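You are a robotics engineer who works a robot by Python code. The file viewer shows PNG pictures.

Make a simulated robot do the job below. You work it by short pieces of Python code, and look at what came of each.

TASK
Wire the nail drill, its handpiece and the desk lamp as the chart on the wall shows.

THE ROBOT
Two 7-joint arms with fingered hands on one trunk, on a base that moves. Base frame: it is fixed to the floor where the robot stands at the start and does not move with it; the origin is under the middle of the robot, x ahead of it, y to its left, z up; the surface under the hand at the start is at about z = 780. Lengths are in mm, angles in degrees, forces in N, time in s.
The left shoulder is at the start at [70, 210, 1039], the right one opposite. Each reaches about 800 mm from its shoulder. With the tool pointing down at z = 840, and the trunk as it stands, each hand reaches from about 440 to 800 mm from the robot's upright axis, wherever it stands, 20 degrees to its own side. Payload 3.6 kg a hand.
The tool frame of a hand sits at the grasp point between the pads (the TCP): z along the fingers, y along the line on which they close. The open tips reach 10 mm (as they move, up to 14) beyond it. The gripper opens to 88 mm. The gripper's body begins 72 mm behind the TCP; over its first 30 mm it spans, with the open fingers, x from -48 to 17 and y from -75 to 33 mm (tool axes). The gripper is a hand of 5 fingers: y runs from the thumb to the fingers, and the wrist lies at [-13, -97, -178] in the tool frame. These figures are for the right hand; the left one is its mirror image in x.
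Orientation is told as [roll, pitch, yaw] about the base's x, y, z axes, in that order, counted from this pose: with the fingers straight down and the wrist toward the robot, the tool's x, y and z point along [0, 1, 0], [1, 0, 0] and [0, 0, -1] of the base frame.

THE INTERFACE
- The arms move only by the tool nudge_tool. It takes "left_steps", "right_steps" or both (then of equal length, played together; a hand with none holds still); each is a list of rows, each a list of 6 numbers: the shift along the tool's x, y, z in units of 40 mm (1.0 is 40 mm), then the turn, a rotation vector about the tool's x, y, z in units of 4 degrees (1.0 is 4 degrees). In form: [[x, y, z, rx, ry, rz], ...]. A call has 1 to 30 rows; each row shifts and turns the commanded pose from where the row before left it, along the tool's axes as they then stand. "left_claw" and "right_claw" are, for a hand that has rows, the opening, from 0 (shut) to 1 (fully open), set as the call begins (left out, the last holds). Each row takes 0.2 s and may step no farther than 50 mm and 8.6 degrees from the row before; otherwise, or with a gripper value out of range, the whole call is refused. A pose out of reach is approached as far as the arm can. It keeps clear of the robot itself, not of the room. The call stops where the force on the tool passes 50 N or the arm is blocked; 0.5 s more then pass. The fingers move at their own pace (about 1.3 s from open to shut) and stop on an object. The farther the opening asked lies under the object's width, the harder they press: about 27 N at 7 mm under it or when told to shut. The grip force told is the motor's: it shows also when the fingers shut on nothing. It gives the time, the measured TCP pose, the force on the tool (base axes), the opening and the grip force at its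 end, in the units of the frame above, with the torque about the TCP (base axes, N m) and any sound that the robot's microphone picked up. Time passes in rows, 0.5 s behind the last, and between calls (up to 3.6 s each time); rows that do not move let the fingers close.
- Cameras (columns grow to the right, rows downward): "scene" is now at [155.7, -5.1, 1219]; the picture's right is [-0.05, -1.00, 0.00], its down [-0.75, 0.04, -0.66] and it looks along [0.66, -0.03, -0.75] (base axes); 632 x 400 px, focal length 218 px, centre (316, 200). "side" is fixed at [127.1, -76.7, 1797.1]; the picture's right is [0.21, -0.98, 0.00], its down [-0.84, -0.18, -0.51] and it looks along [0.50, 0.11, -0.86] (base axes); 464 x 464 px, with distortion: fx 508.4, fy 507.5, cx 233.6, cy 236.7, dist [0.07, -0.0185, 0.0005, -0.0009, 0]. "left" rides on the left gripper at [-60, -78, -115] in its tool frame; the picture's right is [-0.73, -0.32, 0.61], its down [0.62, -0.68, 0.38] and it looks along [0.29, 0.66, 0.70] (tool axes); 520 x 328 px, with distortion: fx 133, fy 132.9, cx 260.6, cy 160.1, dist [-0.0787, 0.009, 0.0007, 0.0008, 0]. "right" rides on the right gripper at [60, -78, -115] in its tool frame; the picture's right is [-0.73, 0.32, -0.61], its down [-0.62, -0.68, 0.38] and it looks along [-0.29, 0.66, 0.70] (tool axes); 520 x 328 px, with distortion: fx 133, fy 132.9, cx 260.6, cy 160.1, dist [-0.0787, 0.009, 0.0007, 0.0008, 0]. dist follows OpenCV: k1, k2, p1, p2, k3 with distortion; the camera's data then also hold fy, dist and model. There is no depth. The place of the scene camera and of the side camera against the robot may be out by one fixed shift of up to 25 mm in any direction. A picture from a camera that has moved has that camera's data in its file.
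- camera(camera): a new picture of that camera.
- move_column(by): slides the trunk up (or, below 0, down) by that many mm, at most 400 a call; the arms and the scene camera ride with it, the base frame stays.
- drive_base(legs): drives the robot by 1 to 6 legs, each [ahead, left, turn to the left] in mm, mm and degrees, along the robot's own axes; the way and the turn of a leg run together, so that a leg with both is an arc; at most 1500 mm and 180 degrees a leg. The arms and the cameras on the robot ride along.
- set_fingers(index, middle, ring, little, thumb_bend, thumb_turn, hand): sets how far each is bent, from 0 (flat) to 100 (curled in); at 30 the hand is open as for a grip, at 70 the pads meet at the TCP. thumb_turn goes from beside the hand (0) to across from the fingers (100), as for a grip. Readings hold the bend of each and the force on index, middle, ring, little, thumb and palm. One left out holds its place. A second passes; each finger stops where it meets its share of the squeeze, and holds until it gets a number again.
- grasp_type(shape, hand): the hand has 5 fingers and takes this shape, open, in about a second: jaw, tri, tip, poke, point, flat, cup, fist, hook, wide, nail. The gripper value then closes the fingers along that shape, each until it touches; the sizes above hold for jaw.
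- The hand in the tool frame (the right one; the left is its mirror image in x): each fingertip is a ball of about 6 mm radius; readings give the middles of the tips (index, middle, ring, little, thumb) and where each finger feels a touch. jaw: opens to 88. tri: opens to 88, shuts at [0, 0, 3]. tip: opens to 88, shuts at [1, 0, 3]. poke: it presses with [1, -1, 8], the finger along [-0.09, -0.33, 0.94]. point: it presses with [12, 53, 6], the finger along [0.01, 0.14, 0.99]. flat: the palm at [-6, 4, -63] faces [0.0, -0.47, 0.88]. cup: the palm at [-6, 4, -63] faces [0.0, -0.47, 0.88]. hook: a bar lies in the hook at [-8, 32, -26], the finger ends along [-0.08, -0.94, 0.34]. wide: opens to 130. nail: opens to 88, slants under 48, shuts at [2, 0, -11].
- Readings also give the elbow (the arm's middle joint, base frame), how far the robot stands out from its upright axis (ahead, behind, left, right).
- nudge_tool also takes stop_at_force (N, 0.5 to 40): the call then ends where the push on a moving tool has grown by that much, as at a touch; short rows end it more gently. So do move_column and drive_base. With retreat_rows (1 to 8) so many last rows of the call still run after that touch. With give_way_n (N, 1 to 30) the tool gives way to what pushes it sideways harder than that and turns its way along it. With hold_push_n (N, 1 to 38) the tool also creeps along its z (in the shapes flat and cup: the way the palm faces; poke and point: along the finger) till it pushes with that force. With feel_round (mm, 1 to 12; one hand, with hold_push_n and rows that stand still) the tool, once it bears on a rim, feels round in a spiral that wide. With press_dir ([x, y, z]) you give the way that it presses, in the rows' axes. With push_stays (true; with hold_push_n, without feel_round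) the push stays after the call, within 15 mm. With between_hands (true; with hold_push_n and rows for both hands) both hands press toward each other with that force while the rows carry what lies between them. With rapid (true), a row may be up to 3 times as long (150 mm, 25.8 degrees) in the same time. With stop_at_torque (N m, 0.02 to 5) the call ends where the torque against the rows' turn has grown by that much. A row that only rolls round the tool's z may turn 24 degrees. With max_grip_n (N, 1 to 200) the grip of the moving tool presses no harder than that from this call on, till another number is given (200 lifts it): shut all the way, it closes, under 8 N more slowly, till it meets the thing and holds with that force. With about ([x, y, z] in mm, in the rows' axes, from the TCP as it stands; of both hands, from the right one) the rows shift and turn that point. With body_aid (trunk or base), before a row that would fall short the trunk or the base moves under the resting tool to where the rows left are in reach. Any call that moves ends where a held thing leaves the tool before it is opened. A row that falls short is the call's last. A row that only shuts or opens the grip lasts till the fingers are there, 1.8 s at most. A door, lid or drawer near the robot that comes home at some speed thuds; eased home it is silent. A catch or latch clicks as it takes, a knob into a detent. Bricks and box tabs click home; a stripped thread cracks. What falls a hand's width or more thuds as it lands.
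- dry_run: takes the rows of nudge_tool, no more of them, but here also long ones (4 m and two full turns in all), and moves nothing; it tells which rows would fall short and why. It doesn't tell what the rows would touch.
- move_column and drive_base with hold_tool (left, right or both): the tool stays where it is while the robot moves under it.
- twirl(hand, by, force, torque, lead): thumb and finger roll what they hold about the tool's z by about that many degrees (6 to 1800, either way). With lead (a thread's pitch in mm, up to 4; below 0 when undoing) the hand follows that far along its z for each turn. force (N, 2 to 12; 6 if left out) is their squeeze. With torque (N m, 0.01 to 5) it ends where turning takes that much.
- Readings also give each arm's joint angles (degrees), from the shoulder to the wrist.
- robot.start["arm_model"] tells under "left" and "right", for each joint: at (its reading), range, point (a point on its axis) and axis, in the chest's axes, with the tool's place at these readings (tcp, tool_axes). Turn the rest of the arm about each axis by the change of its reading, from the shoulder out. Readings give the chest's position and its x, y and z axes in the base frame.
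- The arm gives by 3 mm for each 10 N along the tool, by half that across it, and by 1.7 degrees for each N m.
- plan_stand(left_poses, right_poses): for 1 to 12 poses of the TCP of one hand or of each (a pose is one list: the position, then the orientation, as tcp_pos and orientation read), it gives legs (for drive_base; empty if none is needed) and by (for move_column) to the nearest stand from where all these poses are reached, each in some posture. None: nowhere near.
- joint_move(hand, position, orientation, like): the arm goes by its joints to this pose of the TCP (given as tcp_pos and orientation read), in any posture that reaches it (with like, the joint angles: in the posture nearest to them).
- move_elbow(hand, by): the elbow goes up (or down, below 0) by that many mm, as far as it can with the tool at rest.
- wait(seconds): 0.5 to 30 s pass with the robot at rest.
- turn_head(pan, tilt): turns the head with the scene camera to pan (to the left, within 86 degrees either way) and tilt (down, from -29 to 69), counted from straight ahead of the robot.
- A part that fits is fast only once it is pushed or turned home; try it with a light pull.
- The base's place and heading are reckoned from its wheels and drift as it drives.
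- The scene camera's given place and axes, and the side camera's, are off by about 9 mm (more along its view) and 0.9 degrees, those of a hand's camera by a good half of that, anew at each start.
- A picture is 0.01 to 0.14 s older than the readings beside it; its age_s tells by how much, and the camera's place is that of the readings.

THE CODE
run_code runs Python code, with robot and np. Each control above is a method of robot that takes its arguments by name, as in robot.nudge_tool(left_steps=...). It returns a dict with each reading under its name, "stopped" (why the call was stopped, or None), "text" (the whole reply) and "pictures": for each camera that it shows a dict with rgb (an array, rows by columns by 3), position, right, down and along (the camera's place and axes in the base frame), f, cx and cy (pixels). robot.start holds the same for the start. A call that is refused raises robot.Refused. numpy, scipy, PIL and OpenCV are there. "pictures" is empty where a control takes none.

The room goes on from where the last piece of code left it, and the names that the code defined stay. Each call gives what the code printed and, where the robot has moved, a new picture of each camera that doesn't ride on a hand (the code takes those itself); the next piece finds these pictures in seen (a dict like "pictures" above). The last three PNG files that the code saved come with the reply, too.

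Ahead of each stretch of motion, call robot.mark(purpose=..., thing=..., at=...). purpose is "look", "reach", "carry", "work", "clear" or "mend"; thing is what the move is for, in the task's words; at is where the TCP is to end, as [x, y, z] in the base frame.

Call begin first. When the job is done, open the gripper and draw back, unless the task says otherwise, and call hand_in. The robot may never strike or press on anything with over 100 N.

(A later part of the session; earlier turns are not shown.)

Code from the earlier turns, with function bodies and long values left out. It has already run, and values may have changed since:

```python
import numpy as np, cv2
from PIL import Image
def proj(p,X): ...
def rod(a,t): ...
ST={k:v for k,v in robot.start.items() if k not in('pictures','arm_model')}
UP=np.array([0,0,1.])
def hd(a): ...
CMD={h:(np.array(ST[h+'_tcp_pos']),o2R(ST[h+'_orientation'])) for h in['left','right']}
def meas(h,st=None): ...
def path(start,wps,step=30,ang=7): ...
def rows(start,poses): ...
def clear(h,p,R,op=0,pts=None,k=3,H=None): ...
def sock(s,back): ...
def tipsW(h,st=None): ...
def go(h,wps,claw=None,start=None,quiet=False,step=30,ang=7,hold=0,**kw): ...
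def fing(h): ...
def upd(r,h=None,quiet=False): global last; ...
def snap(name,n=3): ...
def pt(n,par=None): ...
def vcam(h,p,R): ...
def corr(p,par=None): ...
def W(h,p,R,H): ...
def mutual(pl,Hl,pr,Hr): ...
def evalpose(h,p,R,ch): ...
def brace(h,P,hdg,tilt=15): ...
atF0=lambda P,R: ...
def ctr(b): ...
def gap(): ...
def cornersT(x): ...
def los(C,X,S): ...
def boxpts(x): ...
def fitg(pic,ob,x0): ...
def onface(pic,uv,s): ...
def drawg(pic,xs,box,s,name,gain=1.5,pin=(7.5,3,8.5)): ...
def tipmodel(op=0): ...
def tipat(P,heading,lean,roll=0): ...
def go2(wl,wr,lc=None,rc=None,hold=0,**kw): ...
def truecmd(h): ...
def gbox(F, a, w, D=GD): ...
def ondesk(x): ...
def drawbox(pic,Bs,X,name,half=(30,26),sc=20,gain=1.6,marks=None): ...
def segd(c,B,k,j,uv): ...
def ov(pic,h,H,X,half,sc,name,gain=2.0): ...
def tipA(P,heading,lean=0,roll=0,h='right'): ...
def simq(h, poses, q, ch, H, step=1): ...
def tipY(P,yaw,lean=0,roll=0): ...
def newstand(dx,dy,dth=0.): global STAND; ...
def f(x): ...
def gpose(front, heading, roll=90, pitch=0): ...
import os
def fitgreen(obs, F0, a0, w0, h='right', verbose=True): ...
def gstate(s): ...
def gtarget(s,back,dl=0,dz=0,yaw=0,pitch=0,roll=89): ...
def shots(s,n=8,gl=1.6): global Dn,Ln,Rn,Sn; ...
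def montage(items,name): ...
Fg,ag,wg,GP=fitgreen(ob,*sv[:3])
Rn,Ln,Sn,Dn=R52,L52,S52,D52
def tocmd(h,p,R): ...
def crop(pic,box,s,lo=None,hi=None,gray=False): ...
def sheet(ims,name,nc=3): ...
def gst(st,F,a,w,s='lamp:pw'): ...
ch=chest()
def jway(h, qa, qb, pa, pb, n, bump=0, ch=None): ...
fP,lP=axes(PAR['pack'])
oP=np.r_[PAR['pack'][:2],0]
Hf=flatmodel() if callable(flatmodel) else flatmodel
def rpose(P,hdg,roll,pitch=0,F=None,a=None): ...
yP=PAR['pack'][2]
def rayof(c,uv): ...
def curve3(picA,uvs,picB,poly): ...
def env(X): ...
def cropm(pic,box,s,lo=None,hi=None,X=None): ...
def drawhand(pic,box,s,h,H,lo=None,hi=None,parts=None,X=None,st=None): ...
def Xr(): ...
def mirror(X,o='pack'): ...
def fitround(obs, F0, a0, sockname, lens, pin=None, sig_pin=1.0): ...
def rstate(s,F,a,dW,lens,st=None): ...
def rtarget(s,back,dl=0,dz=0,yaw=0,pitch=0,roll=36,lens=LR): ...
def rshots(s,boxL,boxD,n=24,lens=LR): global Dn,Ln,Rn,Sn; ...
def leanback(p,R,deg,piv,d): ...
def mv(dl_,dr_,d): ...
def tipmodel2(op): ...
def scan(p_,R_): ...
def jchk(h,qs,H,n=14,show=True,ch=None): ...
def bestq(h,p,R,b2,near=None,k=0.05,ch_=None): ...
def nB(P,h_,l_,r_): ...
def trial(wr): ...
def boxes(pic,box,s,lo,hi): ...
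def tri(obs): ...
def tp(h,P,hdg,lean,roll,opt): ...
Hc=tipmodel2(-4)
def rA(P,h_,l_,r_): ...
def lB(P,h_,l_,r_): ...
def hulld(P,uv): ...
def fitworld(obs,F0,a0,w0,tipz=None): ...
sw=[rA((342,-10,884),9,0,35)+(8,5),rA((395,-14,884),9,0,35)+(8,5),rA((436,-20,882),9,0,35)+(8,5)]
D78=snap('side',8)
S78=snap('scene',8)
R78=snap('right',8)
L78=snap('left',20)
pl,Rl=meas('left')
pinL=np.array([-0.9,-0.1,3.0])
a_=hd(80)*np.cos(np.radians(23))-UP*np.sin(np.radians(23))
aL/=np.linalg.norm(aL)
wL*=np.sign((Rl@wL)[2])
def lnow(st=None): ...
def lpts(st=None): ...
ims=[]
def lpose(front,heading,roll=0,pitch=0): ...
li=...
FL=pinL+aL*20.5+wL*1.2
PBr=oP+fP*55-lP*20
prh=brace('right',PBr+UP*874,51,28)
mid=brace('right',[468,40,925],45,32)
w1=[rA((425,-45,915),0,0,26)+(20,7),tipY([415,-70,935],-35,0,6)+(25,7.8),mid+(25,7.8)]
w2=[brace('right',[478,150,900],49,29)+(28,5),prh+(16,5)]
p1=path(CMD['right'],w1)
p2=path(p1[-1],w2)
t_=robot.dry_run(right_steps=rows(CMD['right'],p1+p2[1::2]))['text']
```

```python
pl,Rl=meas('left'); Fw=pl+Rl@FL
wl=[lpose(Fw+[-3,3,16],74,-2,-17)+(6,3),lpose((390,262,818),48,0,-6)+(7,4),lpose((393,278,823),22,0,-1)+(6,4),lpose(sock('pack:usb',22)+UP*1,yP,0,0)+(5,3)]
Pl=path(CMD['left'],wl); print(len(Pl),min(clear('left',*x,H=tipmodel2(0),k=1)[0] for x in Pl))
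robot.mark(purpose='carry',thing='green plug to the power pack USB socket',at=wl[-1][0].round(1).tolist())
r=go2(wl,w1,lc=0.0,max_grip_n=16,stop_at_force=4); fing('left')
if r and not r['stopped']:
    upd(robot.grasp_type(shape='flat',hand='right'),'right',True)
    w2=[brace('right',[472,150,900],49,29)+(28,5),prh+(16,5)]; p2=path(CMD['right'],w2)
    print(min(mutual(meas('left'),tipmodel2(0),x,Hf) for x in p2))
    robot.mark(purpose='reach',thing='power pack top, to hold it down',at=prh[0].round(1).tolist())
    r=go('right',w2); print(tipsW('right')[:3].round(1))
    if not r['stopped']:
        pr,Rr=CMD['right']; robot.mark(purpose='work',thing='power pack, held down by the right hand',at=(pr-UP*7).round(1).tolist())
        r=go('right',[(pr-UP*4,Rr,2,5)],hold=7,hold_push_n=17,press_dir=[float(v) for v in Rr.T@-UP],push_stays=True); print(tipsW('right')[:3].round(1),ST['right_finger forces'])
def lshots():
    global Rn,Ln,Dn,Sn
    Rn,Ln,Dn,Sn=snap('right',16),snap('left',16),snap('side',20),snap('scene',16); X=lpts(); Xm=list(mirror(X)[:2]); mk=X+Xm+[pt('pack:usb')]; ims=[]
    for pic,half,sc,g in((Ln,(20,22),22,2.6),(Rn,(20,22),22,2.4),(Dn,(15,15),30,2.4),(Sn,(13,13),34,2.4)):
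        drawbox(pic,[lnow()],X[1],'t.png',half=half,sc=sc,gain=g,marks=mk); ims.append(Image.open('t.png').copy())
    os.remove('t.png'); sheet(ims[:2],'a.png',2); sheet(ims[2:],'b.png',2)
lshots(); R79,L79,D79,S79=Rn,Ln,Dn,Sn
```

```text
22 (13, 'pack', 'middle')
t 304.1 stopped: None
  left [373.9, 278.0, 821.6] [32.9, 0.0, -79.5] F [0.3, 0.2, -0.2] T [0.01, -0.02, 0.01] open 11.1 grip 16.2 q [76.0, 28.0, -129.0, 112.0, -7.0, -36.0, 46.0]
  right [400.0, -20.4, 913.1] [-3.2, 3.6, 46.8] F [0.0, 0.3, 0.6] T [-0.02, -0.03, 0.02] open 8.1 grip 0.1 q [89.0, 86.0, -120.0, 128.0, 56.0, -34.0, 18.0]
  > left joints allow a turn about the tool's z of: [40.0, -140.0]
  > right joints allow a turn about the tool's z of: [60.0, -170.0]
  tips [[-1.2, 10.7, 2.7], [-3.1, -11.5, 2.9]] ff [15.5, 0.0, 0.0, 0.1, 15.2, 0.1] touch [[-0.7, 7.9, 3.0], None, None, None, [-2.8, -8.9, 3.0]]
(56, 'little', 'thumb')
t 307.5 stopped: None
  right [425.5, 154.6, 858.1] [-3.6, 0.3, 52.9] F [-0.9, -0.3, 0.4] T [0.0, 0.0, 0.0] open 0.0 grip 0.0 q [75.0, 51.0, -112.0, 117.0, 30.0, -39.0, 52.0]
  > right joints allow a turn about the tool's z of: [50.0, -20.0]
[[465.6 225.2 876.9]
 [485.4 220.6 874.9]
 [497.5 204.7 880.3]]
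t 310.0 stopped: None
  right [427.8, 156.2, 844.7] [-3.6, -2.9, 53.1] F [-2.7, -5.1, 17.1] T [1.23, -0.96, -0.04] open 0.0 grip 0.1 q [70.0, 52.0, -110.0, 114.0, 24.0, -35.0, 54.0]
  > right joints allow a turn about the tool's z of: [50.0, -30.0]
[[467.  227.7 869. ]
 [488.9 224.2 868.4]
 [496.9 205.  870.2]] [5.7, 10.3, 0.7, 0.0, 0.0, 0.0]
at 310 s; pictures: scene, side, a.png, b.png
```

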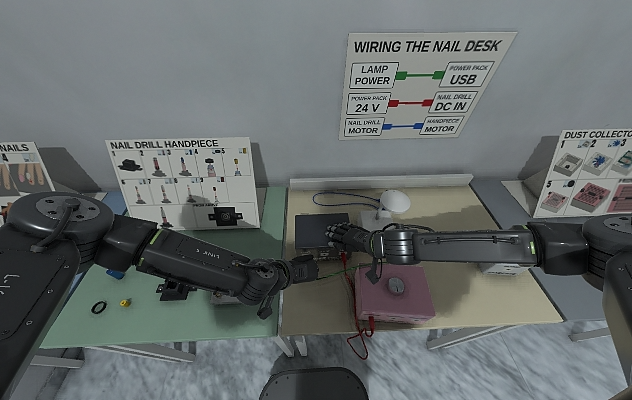

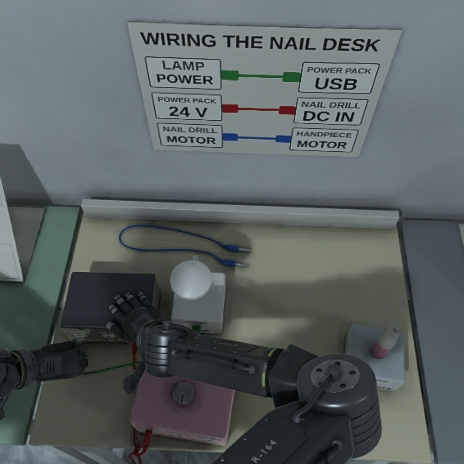

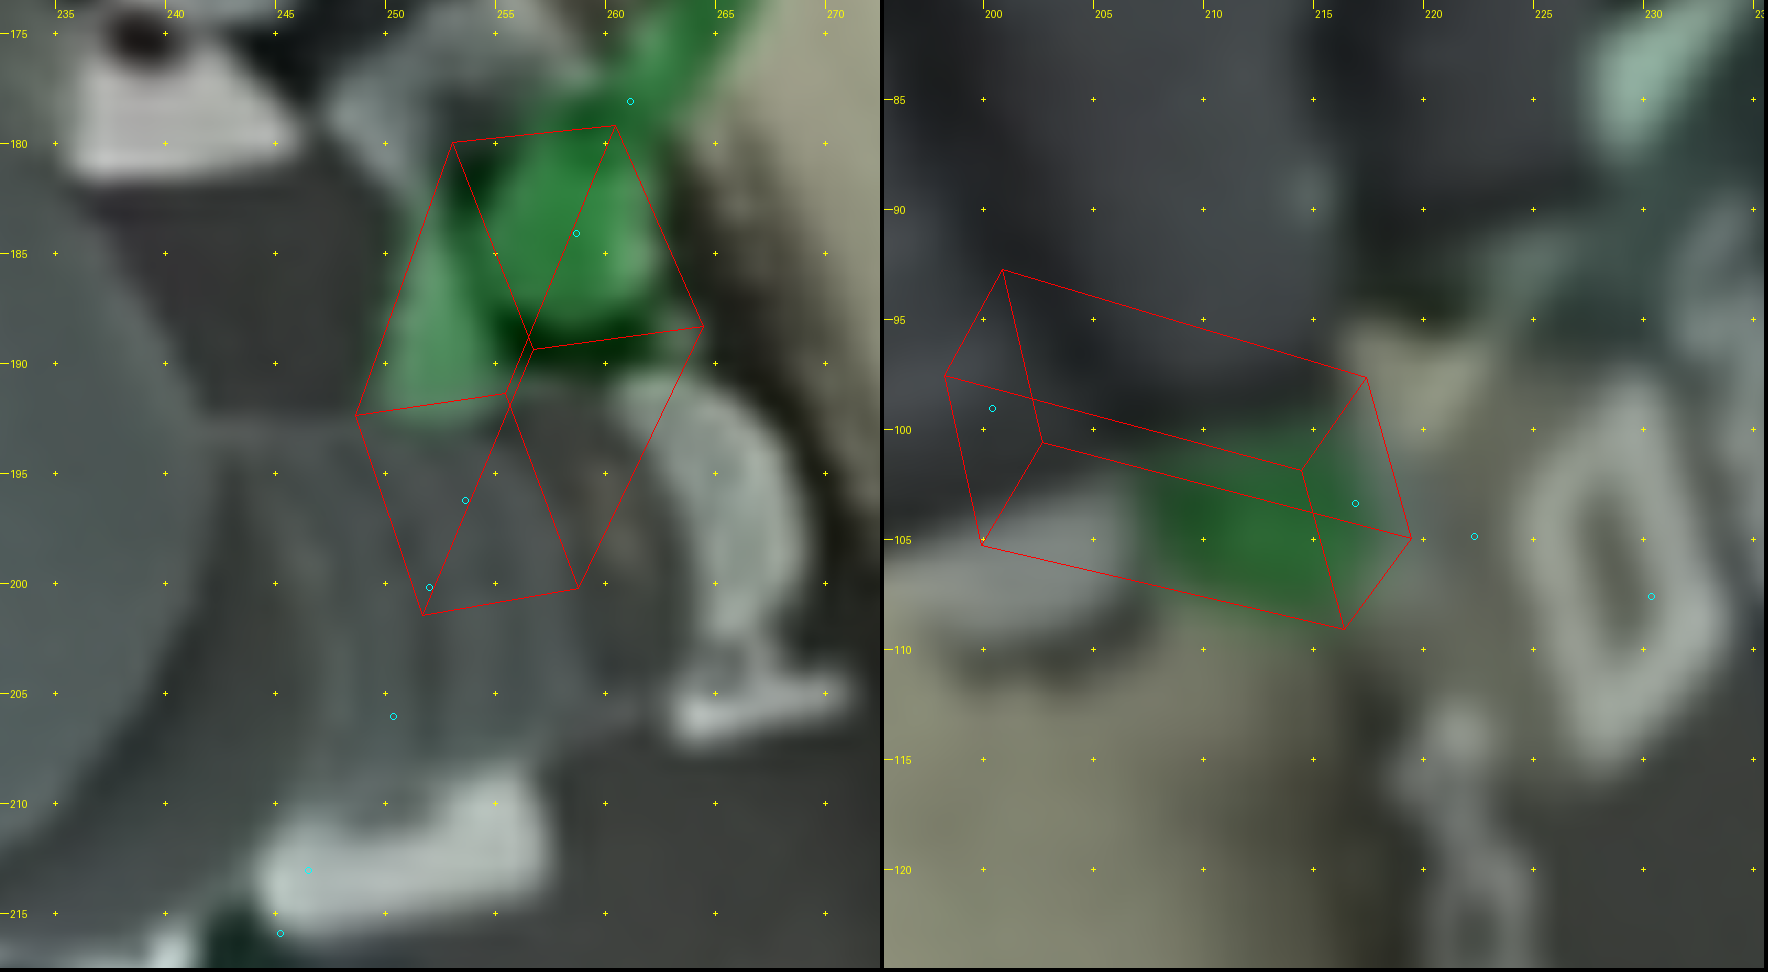

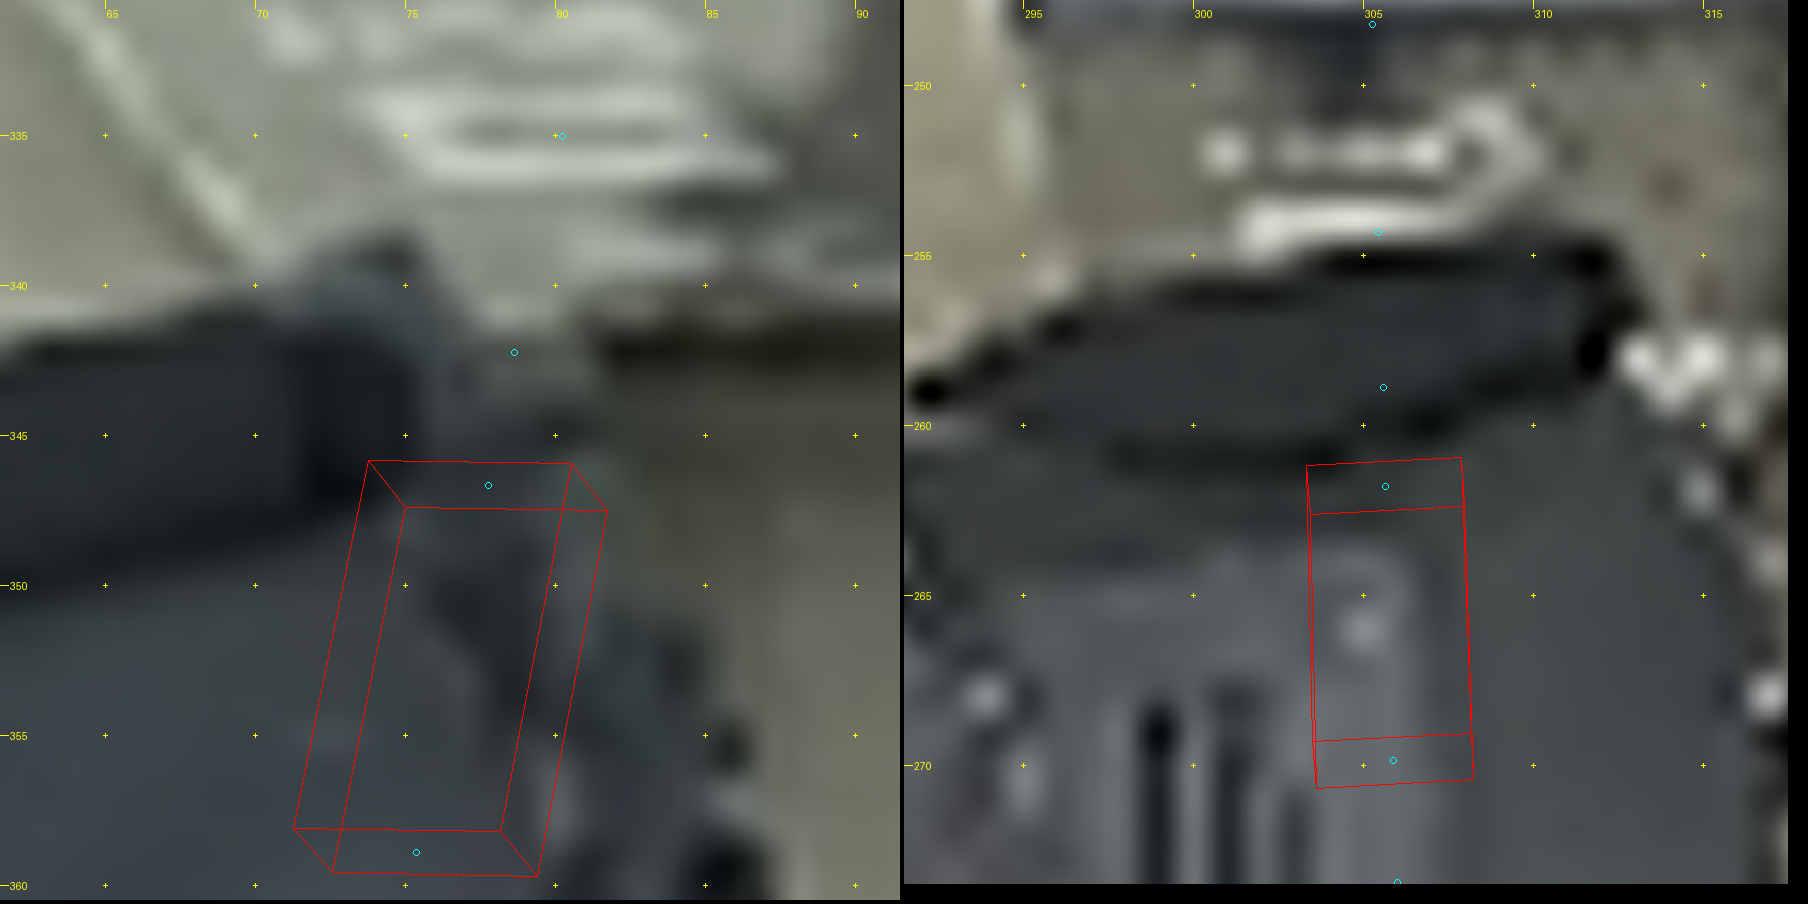

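```python
R79=snap('right',40); D79=snap('side',40); S79=snap('scene',30); L79=snap('left',24)
X=lpts(); mk=X[:2]+list(mirror(X)[:2])+[pt('pack:usb')]
for pic in (R79,D79,S79): print(pic['name'],proj(corr(pic),mk).round(1).tolist(),[(proj(corr(pic),[sock('pack:usb',8)+e])[0]-proj(corr(pic),[sock('pack:usb',8)])[0]).round(2).tolist() for e in (fP,lP,UP)])
cropm(R79,(202,94,248,120),38,20,110,mk).save('a.png')
sheet([cropm(D79,(68,324,92,350),36,15,120,mk),cropm(S79,(296,244,314,258),40,15,130,mk)],'b.png',2)
Image.fromarray(np.clip(R79['rgb']*1.5,0,255).astype(np.uint8)).resize((1300,820),Image.BICUBIC).save('c.png')
```

```text
right [[222.4, 104.9], [216.9, 103.4], [240.6, 109.7], [244.7, 110.8], [230.4, 107.6]] [[0.56, 0.15], [-0.16, -0.53], [0.33, -0.42]]
side [[78.7, 342.2], [77.8, 346.7], [81.9, 325.5], [82.7, 321.2], [80.2, 335.1]] [[0.09, -0.49], [-0.51, -0.01], [-0.13, -0.17]]
scene [[305.6, 258.9], [305.7, 261.8], [305.3, 248.2], [305.2, 245.5], [305.4, 254.3]] [[-0.01, -0.32], [-0.34, 0.02], [-0.01, -0.15]]
at 310 s; pictures: a.png, b.png, c.png
```

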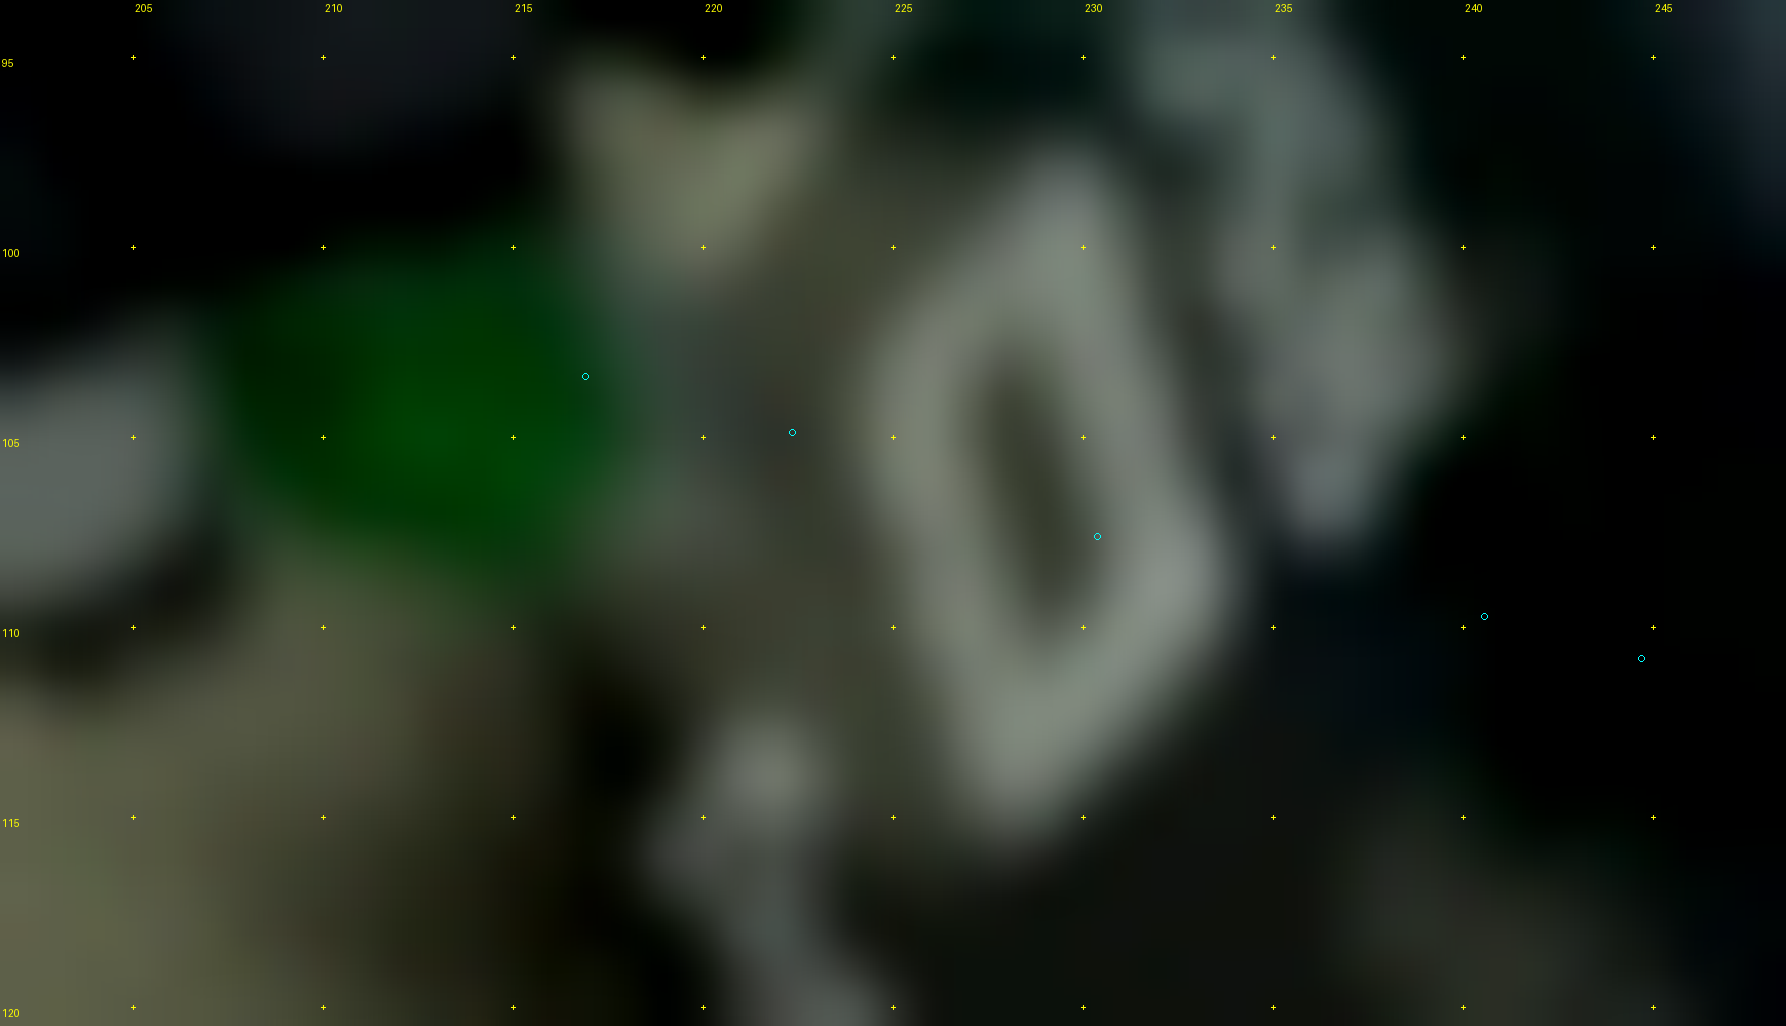

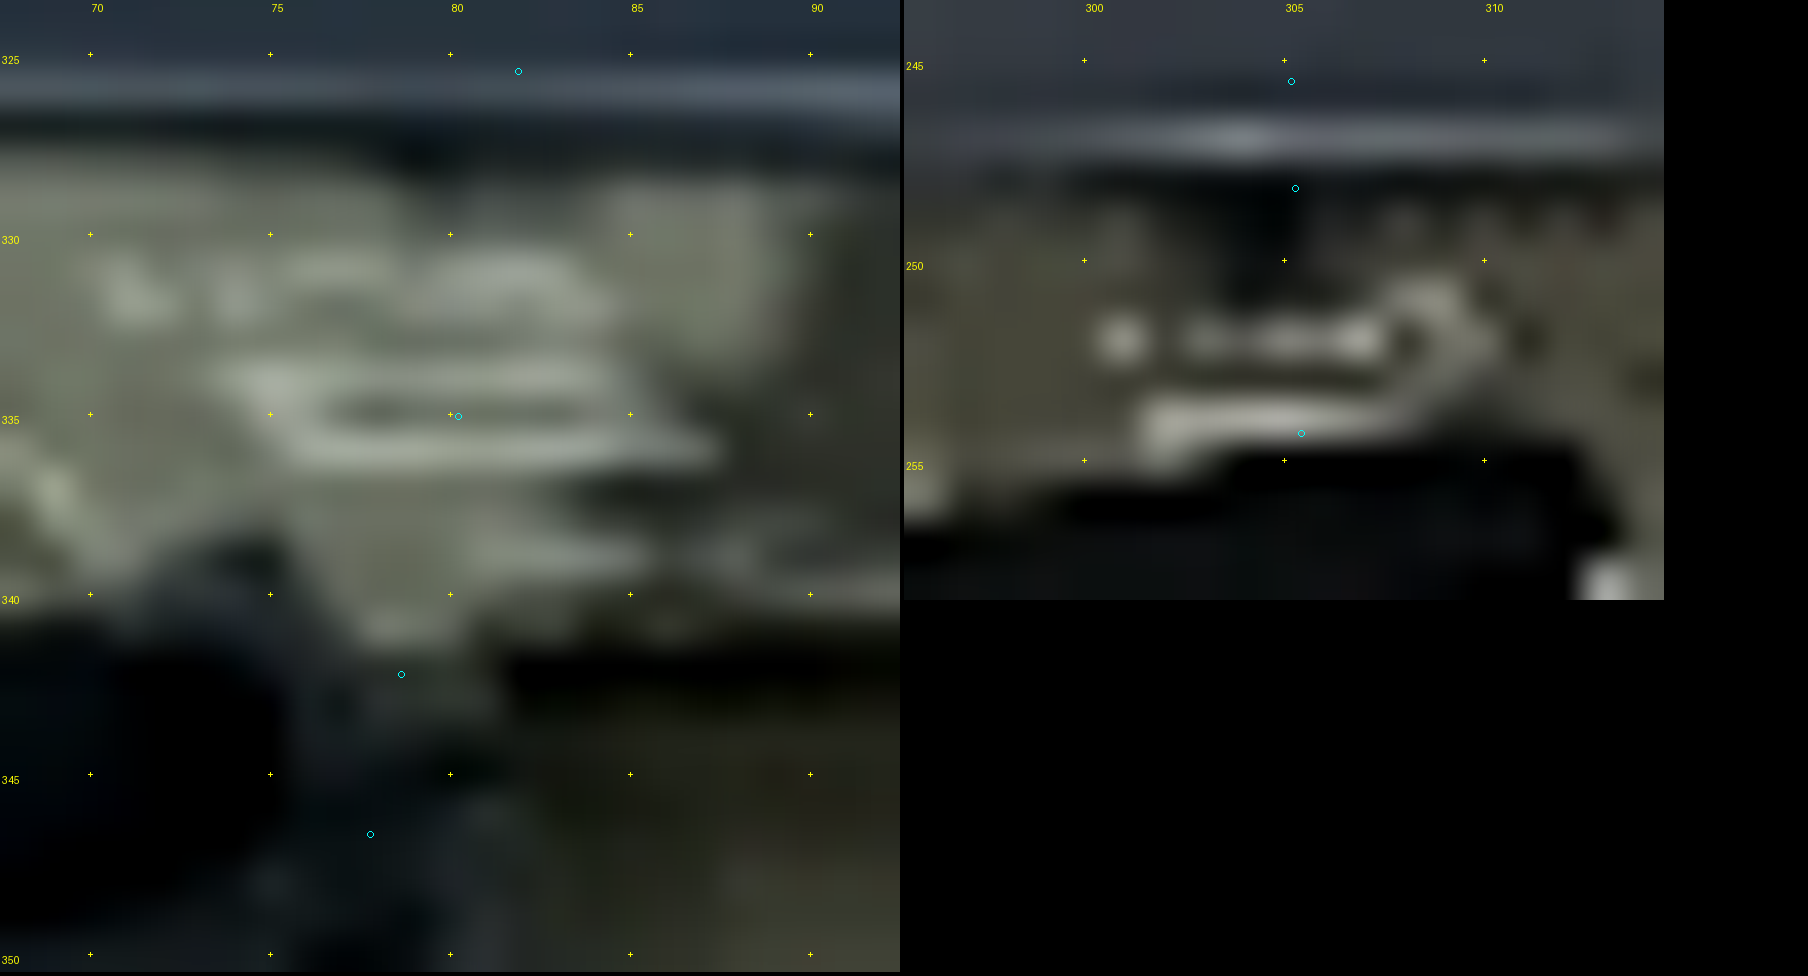

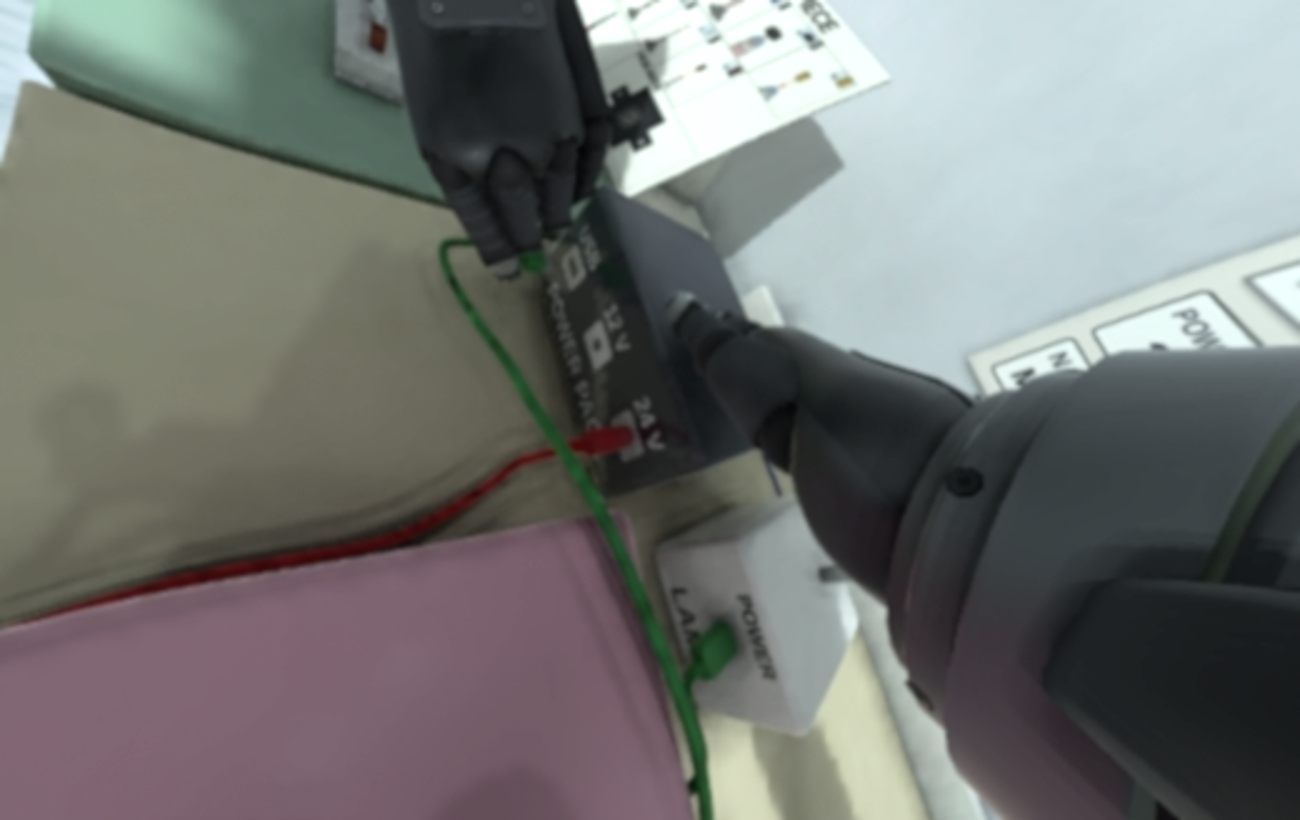

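```python
import inspect
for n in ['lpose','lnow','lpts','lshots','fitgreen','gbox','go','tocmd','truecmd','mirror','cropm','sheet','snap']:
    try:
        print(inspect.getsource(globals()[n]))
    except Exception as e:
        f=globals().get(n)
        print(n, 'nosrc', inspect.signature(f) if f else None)
print(FL,aL,wL)
print(lnow())
print(sock('usb') if callable(sock) else sock)
```

```text
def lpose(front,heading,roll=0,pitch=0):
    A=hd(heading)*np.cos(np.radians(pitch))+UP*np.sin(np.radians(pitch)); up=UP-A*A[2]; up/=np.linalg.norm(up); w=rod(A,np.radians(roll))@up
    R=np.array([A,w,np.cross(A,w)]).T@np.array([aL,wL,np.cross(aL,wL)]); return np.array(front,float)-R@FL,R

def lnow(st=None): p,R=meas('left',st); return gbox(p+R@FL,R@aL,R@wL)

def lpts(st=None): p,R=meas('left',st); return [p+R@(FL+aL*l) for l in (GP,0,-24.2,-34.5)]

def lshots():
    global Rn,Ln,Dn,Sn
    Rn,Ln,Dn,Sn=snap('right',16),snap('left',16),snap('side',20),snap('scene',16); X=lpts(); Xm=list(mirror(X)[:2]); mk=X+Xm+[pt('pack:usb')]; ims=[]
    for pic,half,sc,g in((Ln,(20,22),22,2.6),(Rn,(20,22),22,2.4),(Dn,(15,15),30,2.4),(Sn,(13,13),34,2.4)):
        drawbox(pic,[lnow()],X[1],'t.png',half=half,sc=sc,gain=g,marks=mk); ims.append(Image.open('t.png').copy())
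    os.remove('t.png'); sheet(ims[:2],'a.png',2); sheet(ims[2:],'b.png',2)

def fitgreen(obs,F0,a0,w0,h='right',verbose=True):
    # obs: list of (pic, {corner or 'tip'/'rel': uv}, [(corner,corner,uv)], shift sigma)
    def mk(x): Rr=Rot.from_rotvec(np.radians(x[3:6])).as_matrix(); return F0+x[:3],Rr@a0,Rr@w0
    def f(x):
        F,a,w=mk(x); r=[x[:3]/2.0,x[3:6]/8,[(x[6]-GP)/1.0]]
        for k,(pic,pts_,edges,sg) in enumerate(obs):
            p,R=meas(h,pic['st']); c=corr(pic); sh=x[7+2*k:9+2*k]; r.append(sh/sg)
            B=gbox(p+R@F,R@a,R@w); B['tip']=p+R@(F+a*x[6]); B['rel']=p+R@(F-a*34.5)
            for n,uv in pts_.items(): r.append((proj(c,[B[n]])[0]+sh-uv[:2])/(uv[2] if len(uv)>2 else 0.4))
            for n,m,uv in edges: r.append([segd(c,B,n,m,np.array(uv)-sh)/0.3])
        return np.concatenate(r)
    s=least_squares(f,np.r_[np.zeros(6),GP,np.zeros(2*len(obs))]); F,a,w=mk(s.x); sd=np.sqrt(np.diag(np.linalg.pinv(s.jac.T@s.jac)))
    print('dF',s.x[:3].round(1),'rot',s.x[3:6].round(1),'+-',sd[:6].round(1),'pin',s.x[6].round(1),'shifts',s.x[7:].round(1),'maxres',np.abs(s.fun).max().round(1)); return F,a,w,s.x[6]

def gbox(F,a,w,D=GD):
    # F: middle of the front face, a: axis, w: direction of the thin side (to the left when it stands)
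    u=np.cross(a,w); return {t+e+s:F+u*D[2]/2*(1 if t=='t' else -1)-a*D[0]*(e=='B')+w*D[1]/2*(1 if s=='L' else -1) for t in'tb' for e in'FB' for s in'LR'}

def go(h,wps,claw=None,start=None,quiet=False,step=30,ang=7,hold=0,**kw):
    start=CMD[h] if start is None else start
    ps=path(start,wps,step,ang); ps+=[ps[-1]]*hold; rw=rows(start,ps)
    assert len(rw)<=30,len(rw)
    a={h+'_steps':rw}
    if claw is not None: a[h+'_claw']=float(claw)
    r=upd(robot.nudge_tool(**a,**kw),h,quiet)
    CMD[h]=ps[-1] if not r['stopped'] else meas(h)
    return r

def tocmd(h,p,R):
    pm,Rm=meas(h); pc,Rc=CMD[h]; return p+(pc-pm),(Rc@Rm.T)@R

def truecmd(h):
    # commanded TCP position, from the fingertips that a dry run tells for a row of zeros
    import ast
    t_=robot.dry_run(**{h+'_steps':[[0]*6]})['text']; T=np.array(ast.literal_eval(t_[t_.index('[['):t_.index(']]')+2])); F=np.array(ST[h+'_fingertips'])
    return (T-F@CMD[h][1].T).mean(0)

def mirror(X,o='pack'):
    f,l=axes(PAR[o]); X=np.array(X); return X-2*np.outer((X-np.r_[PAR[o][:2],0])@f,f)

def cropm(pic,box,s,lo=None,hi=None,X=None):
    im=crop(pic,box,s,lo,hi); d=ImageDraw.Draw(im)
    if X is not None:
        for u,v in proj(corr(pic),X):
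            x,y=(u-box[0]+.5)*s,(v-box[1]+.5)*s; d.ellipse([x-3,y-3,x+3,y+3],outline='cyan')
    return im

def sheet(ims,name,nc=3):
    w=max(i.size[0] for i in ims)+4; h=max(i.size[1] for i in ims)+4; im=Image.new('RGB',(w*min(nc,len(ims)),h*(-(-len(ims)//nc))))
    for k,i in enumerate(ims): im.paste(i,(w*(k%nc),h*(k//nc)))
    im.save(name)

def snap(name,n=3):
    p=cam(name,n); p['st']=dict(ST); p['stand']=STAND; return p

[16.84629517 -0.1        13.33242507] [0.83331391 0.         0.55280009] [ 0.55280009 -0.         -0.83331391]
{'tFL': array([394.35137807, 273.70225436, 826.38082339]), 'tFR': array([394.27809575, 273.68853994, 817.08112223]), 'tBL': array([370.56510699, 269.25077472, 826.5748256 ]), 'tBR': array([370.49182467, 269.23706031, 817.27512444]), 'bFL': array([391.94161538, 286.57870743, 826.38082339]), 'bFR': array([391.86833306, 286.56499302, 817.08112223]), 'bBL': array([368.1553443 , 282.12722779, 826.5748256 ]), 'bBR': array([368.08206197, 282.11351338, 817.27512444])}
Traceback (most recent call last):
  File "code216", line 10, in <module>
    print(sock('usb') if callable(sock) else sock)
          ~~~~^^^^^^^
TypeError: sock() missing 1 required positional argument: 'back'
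at 310 s; pictures: none, as the robot has not moved
```

```python
lshots()
print(pt('pack:usb'), lpts()[0], CMD['left'][0], meas('left')[0], ST.get('left_force'), ST.get('right_force'))
```

```text
[416.7374211  284.61700875 820.35120357] [401.92825008 281.78394136 821.65904947] [374.09355822 276.50518466 823.14866536] [372.1 276.1 823.7] None None
at 310 s; pictures: a.png, b.png
```

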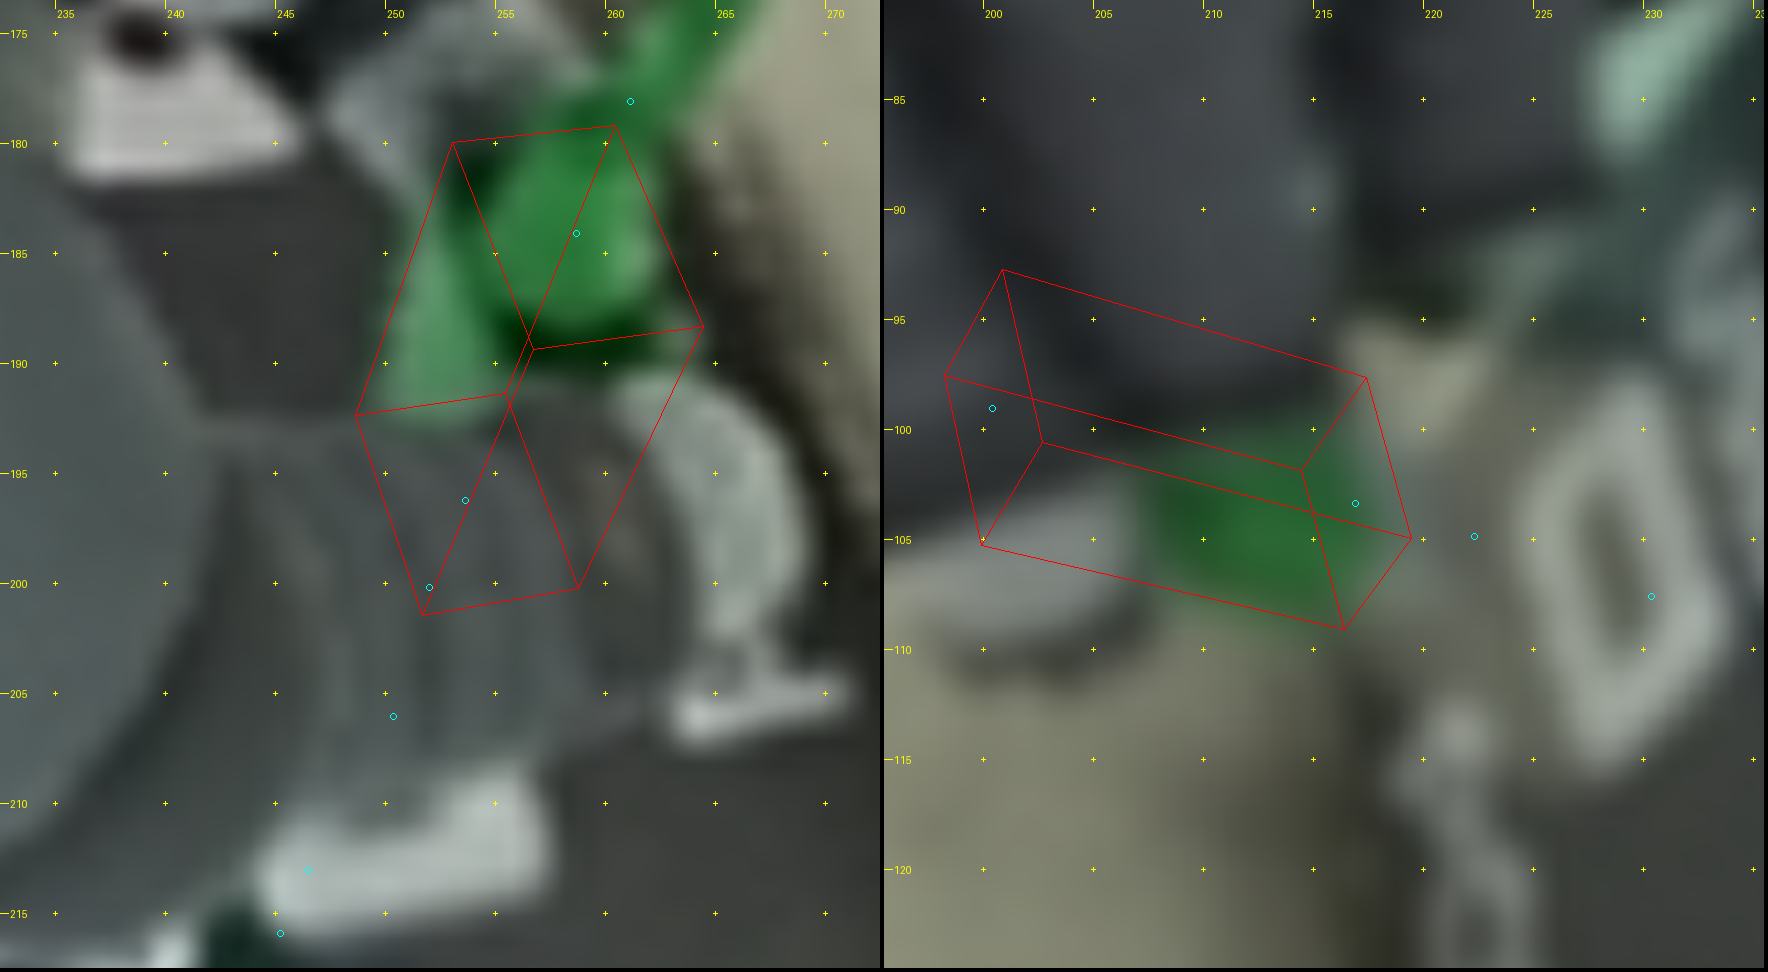

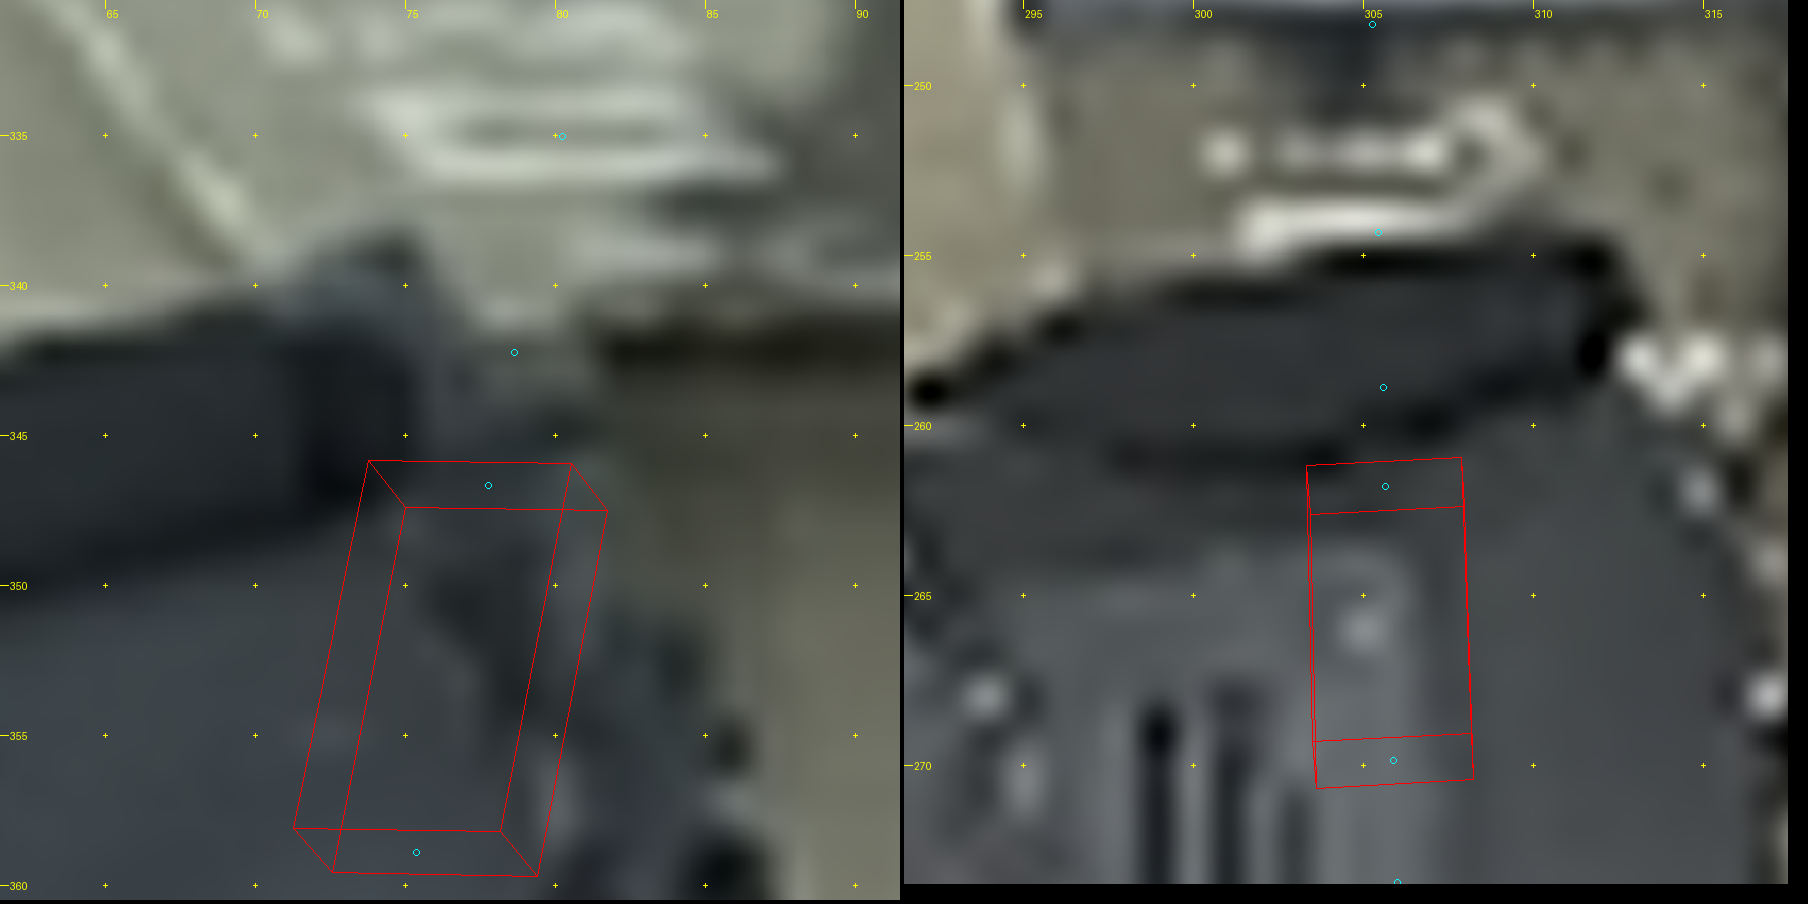

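```python
X=lpts(); mk=X+list(mirror(X)[:2])+[pt('pack:usb')]
a=cropm(Rn,(185,70,265,135),12,0,170,mk); b=cropm(Dn,(50,310,110,370),13,0,200,mk)
sheet([a,b],'a.png',2)
a=crop(Rn,(0,0,520,328),1.8); b=crop(Ln,(0,0,520,328),1.8)
sheet([a,b],'b.png',2)
a=crop(Dn,(0,0,464,464),1.8); b=crop(Sn,(100,100,560,400),2.2)
sheet([a,b],'c.png',2)
print({k:v for k,v in ST.items() if k.startswith('left') and 'model' not in k})
```

```text
Traceback (most recent call last):
  File "code218", line 4, in <module>
    a=crop(Rn,(0,0,520,328),1.8); b=crop(Ln,(0,0,520,328),1.8)
  File "code142", line 7, in crop
    im=Image.fromarray(a.astype(np.uint8)).resize((a.shape[1]*s,a.shape[0]*s),Image.BICUBIC); d=ImageDraw.Draw(im)
TypeError: 'float' object cannot be interpreted as an integer
at 310 s; pictures: a.png
```

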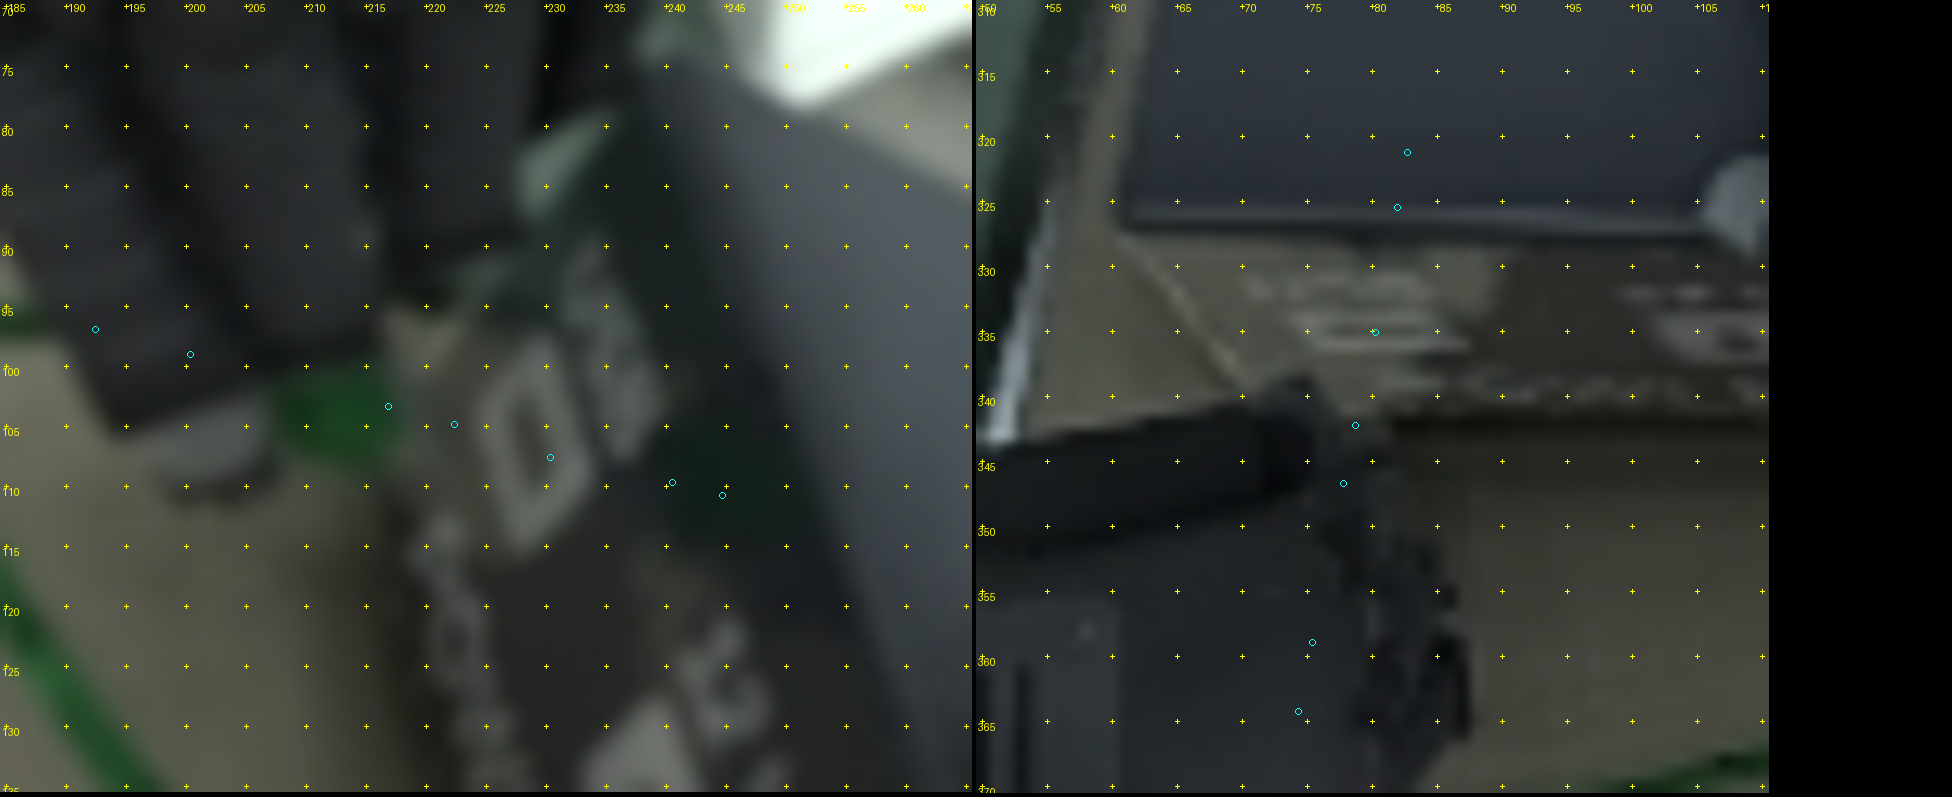

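```python
def greenim(pic,box,s,gain=12):
    a=pic['rgb'].astype(float)[box[1]:box[3],box[0]:box[2]]
    g=a[...,1]-(a[...,0]+a[...,2])/2
    p2=dict(pic); full=pic['rgb'].astype(float); G=full[...,1]-(full[...,0]+full[...,2])/2
    p2['rgb']=np.repeat(np.clip(G*gain,0,255)[...,None],3,2); return p2
Rn=snap('right',30)
box=(200,90,260,125)
B=lnow(); Bm={k:mirror([v])[0] for k,v in B.items()}
mk=[B[k] for k in ('tFL','tFR','bFL','bFR')]+[Bm[k] for k in ('tFL','tFR','bFL','bFR')]+[pt('pack:usb')]
a=cropm(greenim(Rn,box,20,14),box,26,0,255,mk); b=cropm(Rn,box,26,10,90,mk)
sheet([a],'a.png',1); sheet([b],'b.png',1)
print(proj(corr(Rn),mk).round(1))
```

```text
[[219.5 105. ]
 [216.4 109.1]
 [217.4  97.6]
 [214.5 101.9]
 [247.4 112.3]
 [244.2 115.6]
 [245.2 106. ]
 [242.1 109.4]
 [230.4 107.6]]
at 310 s; pictures: a.png, b.png
```

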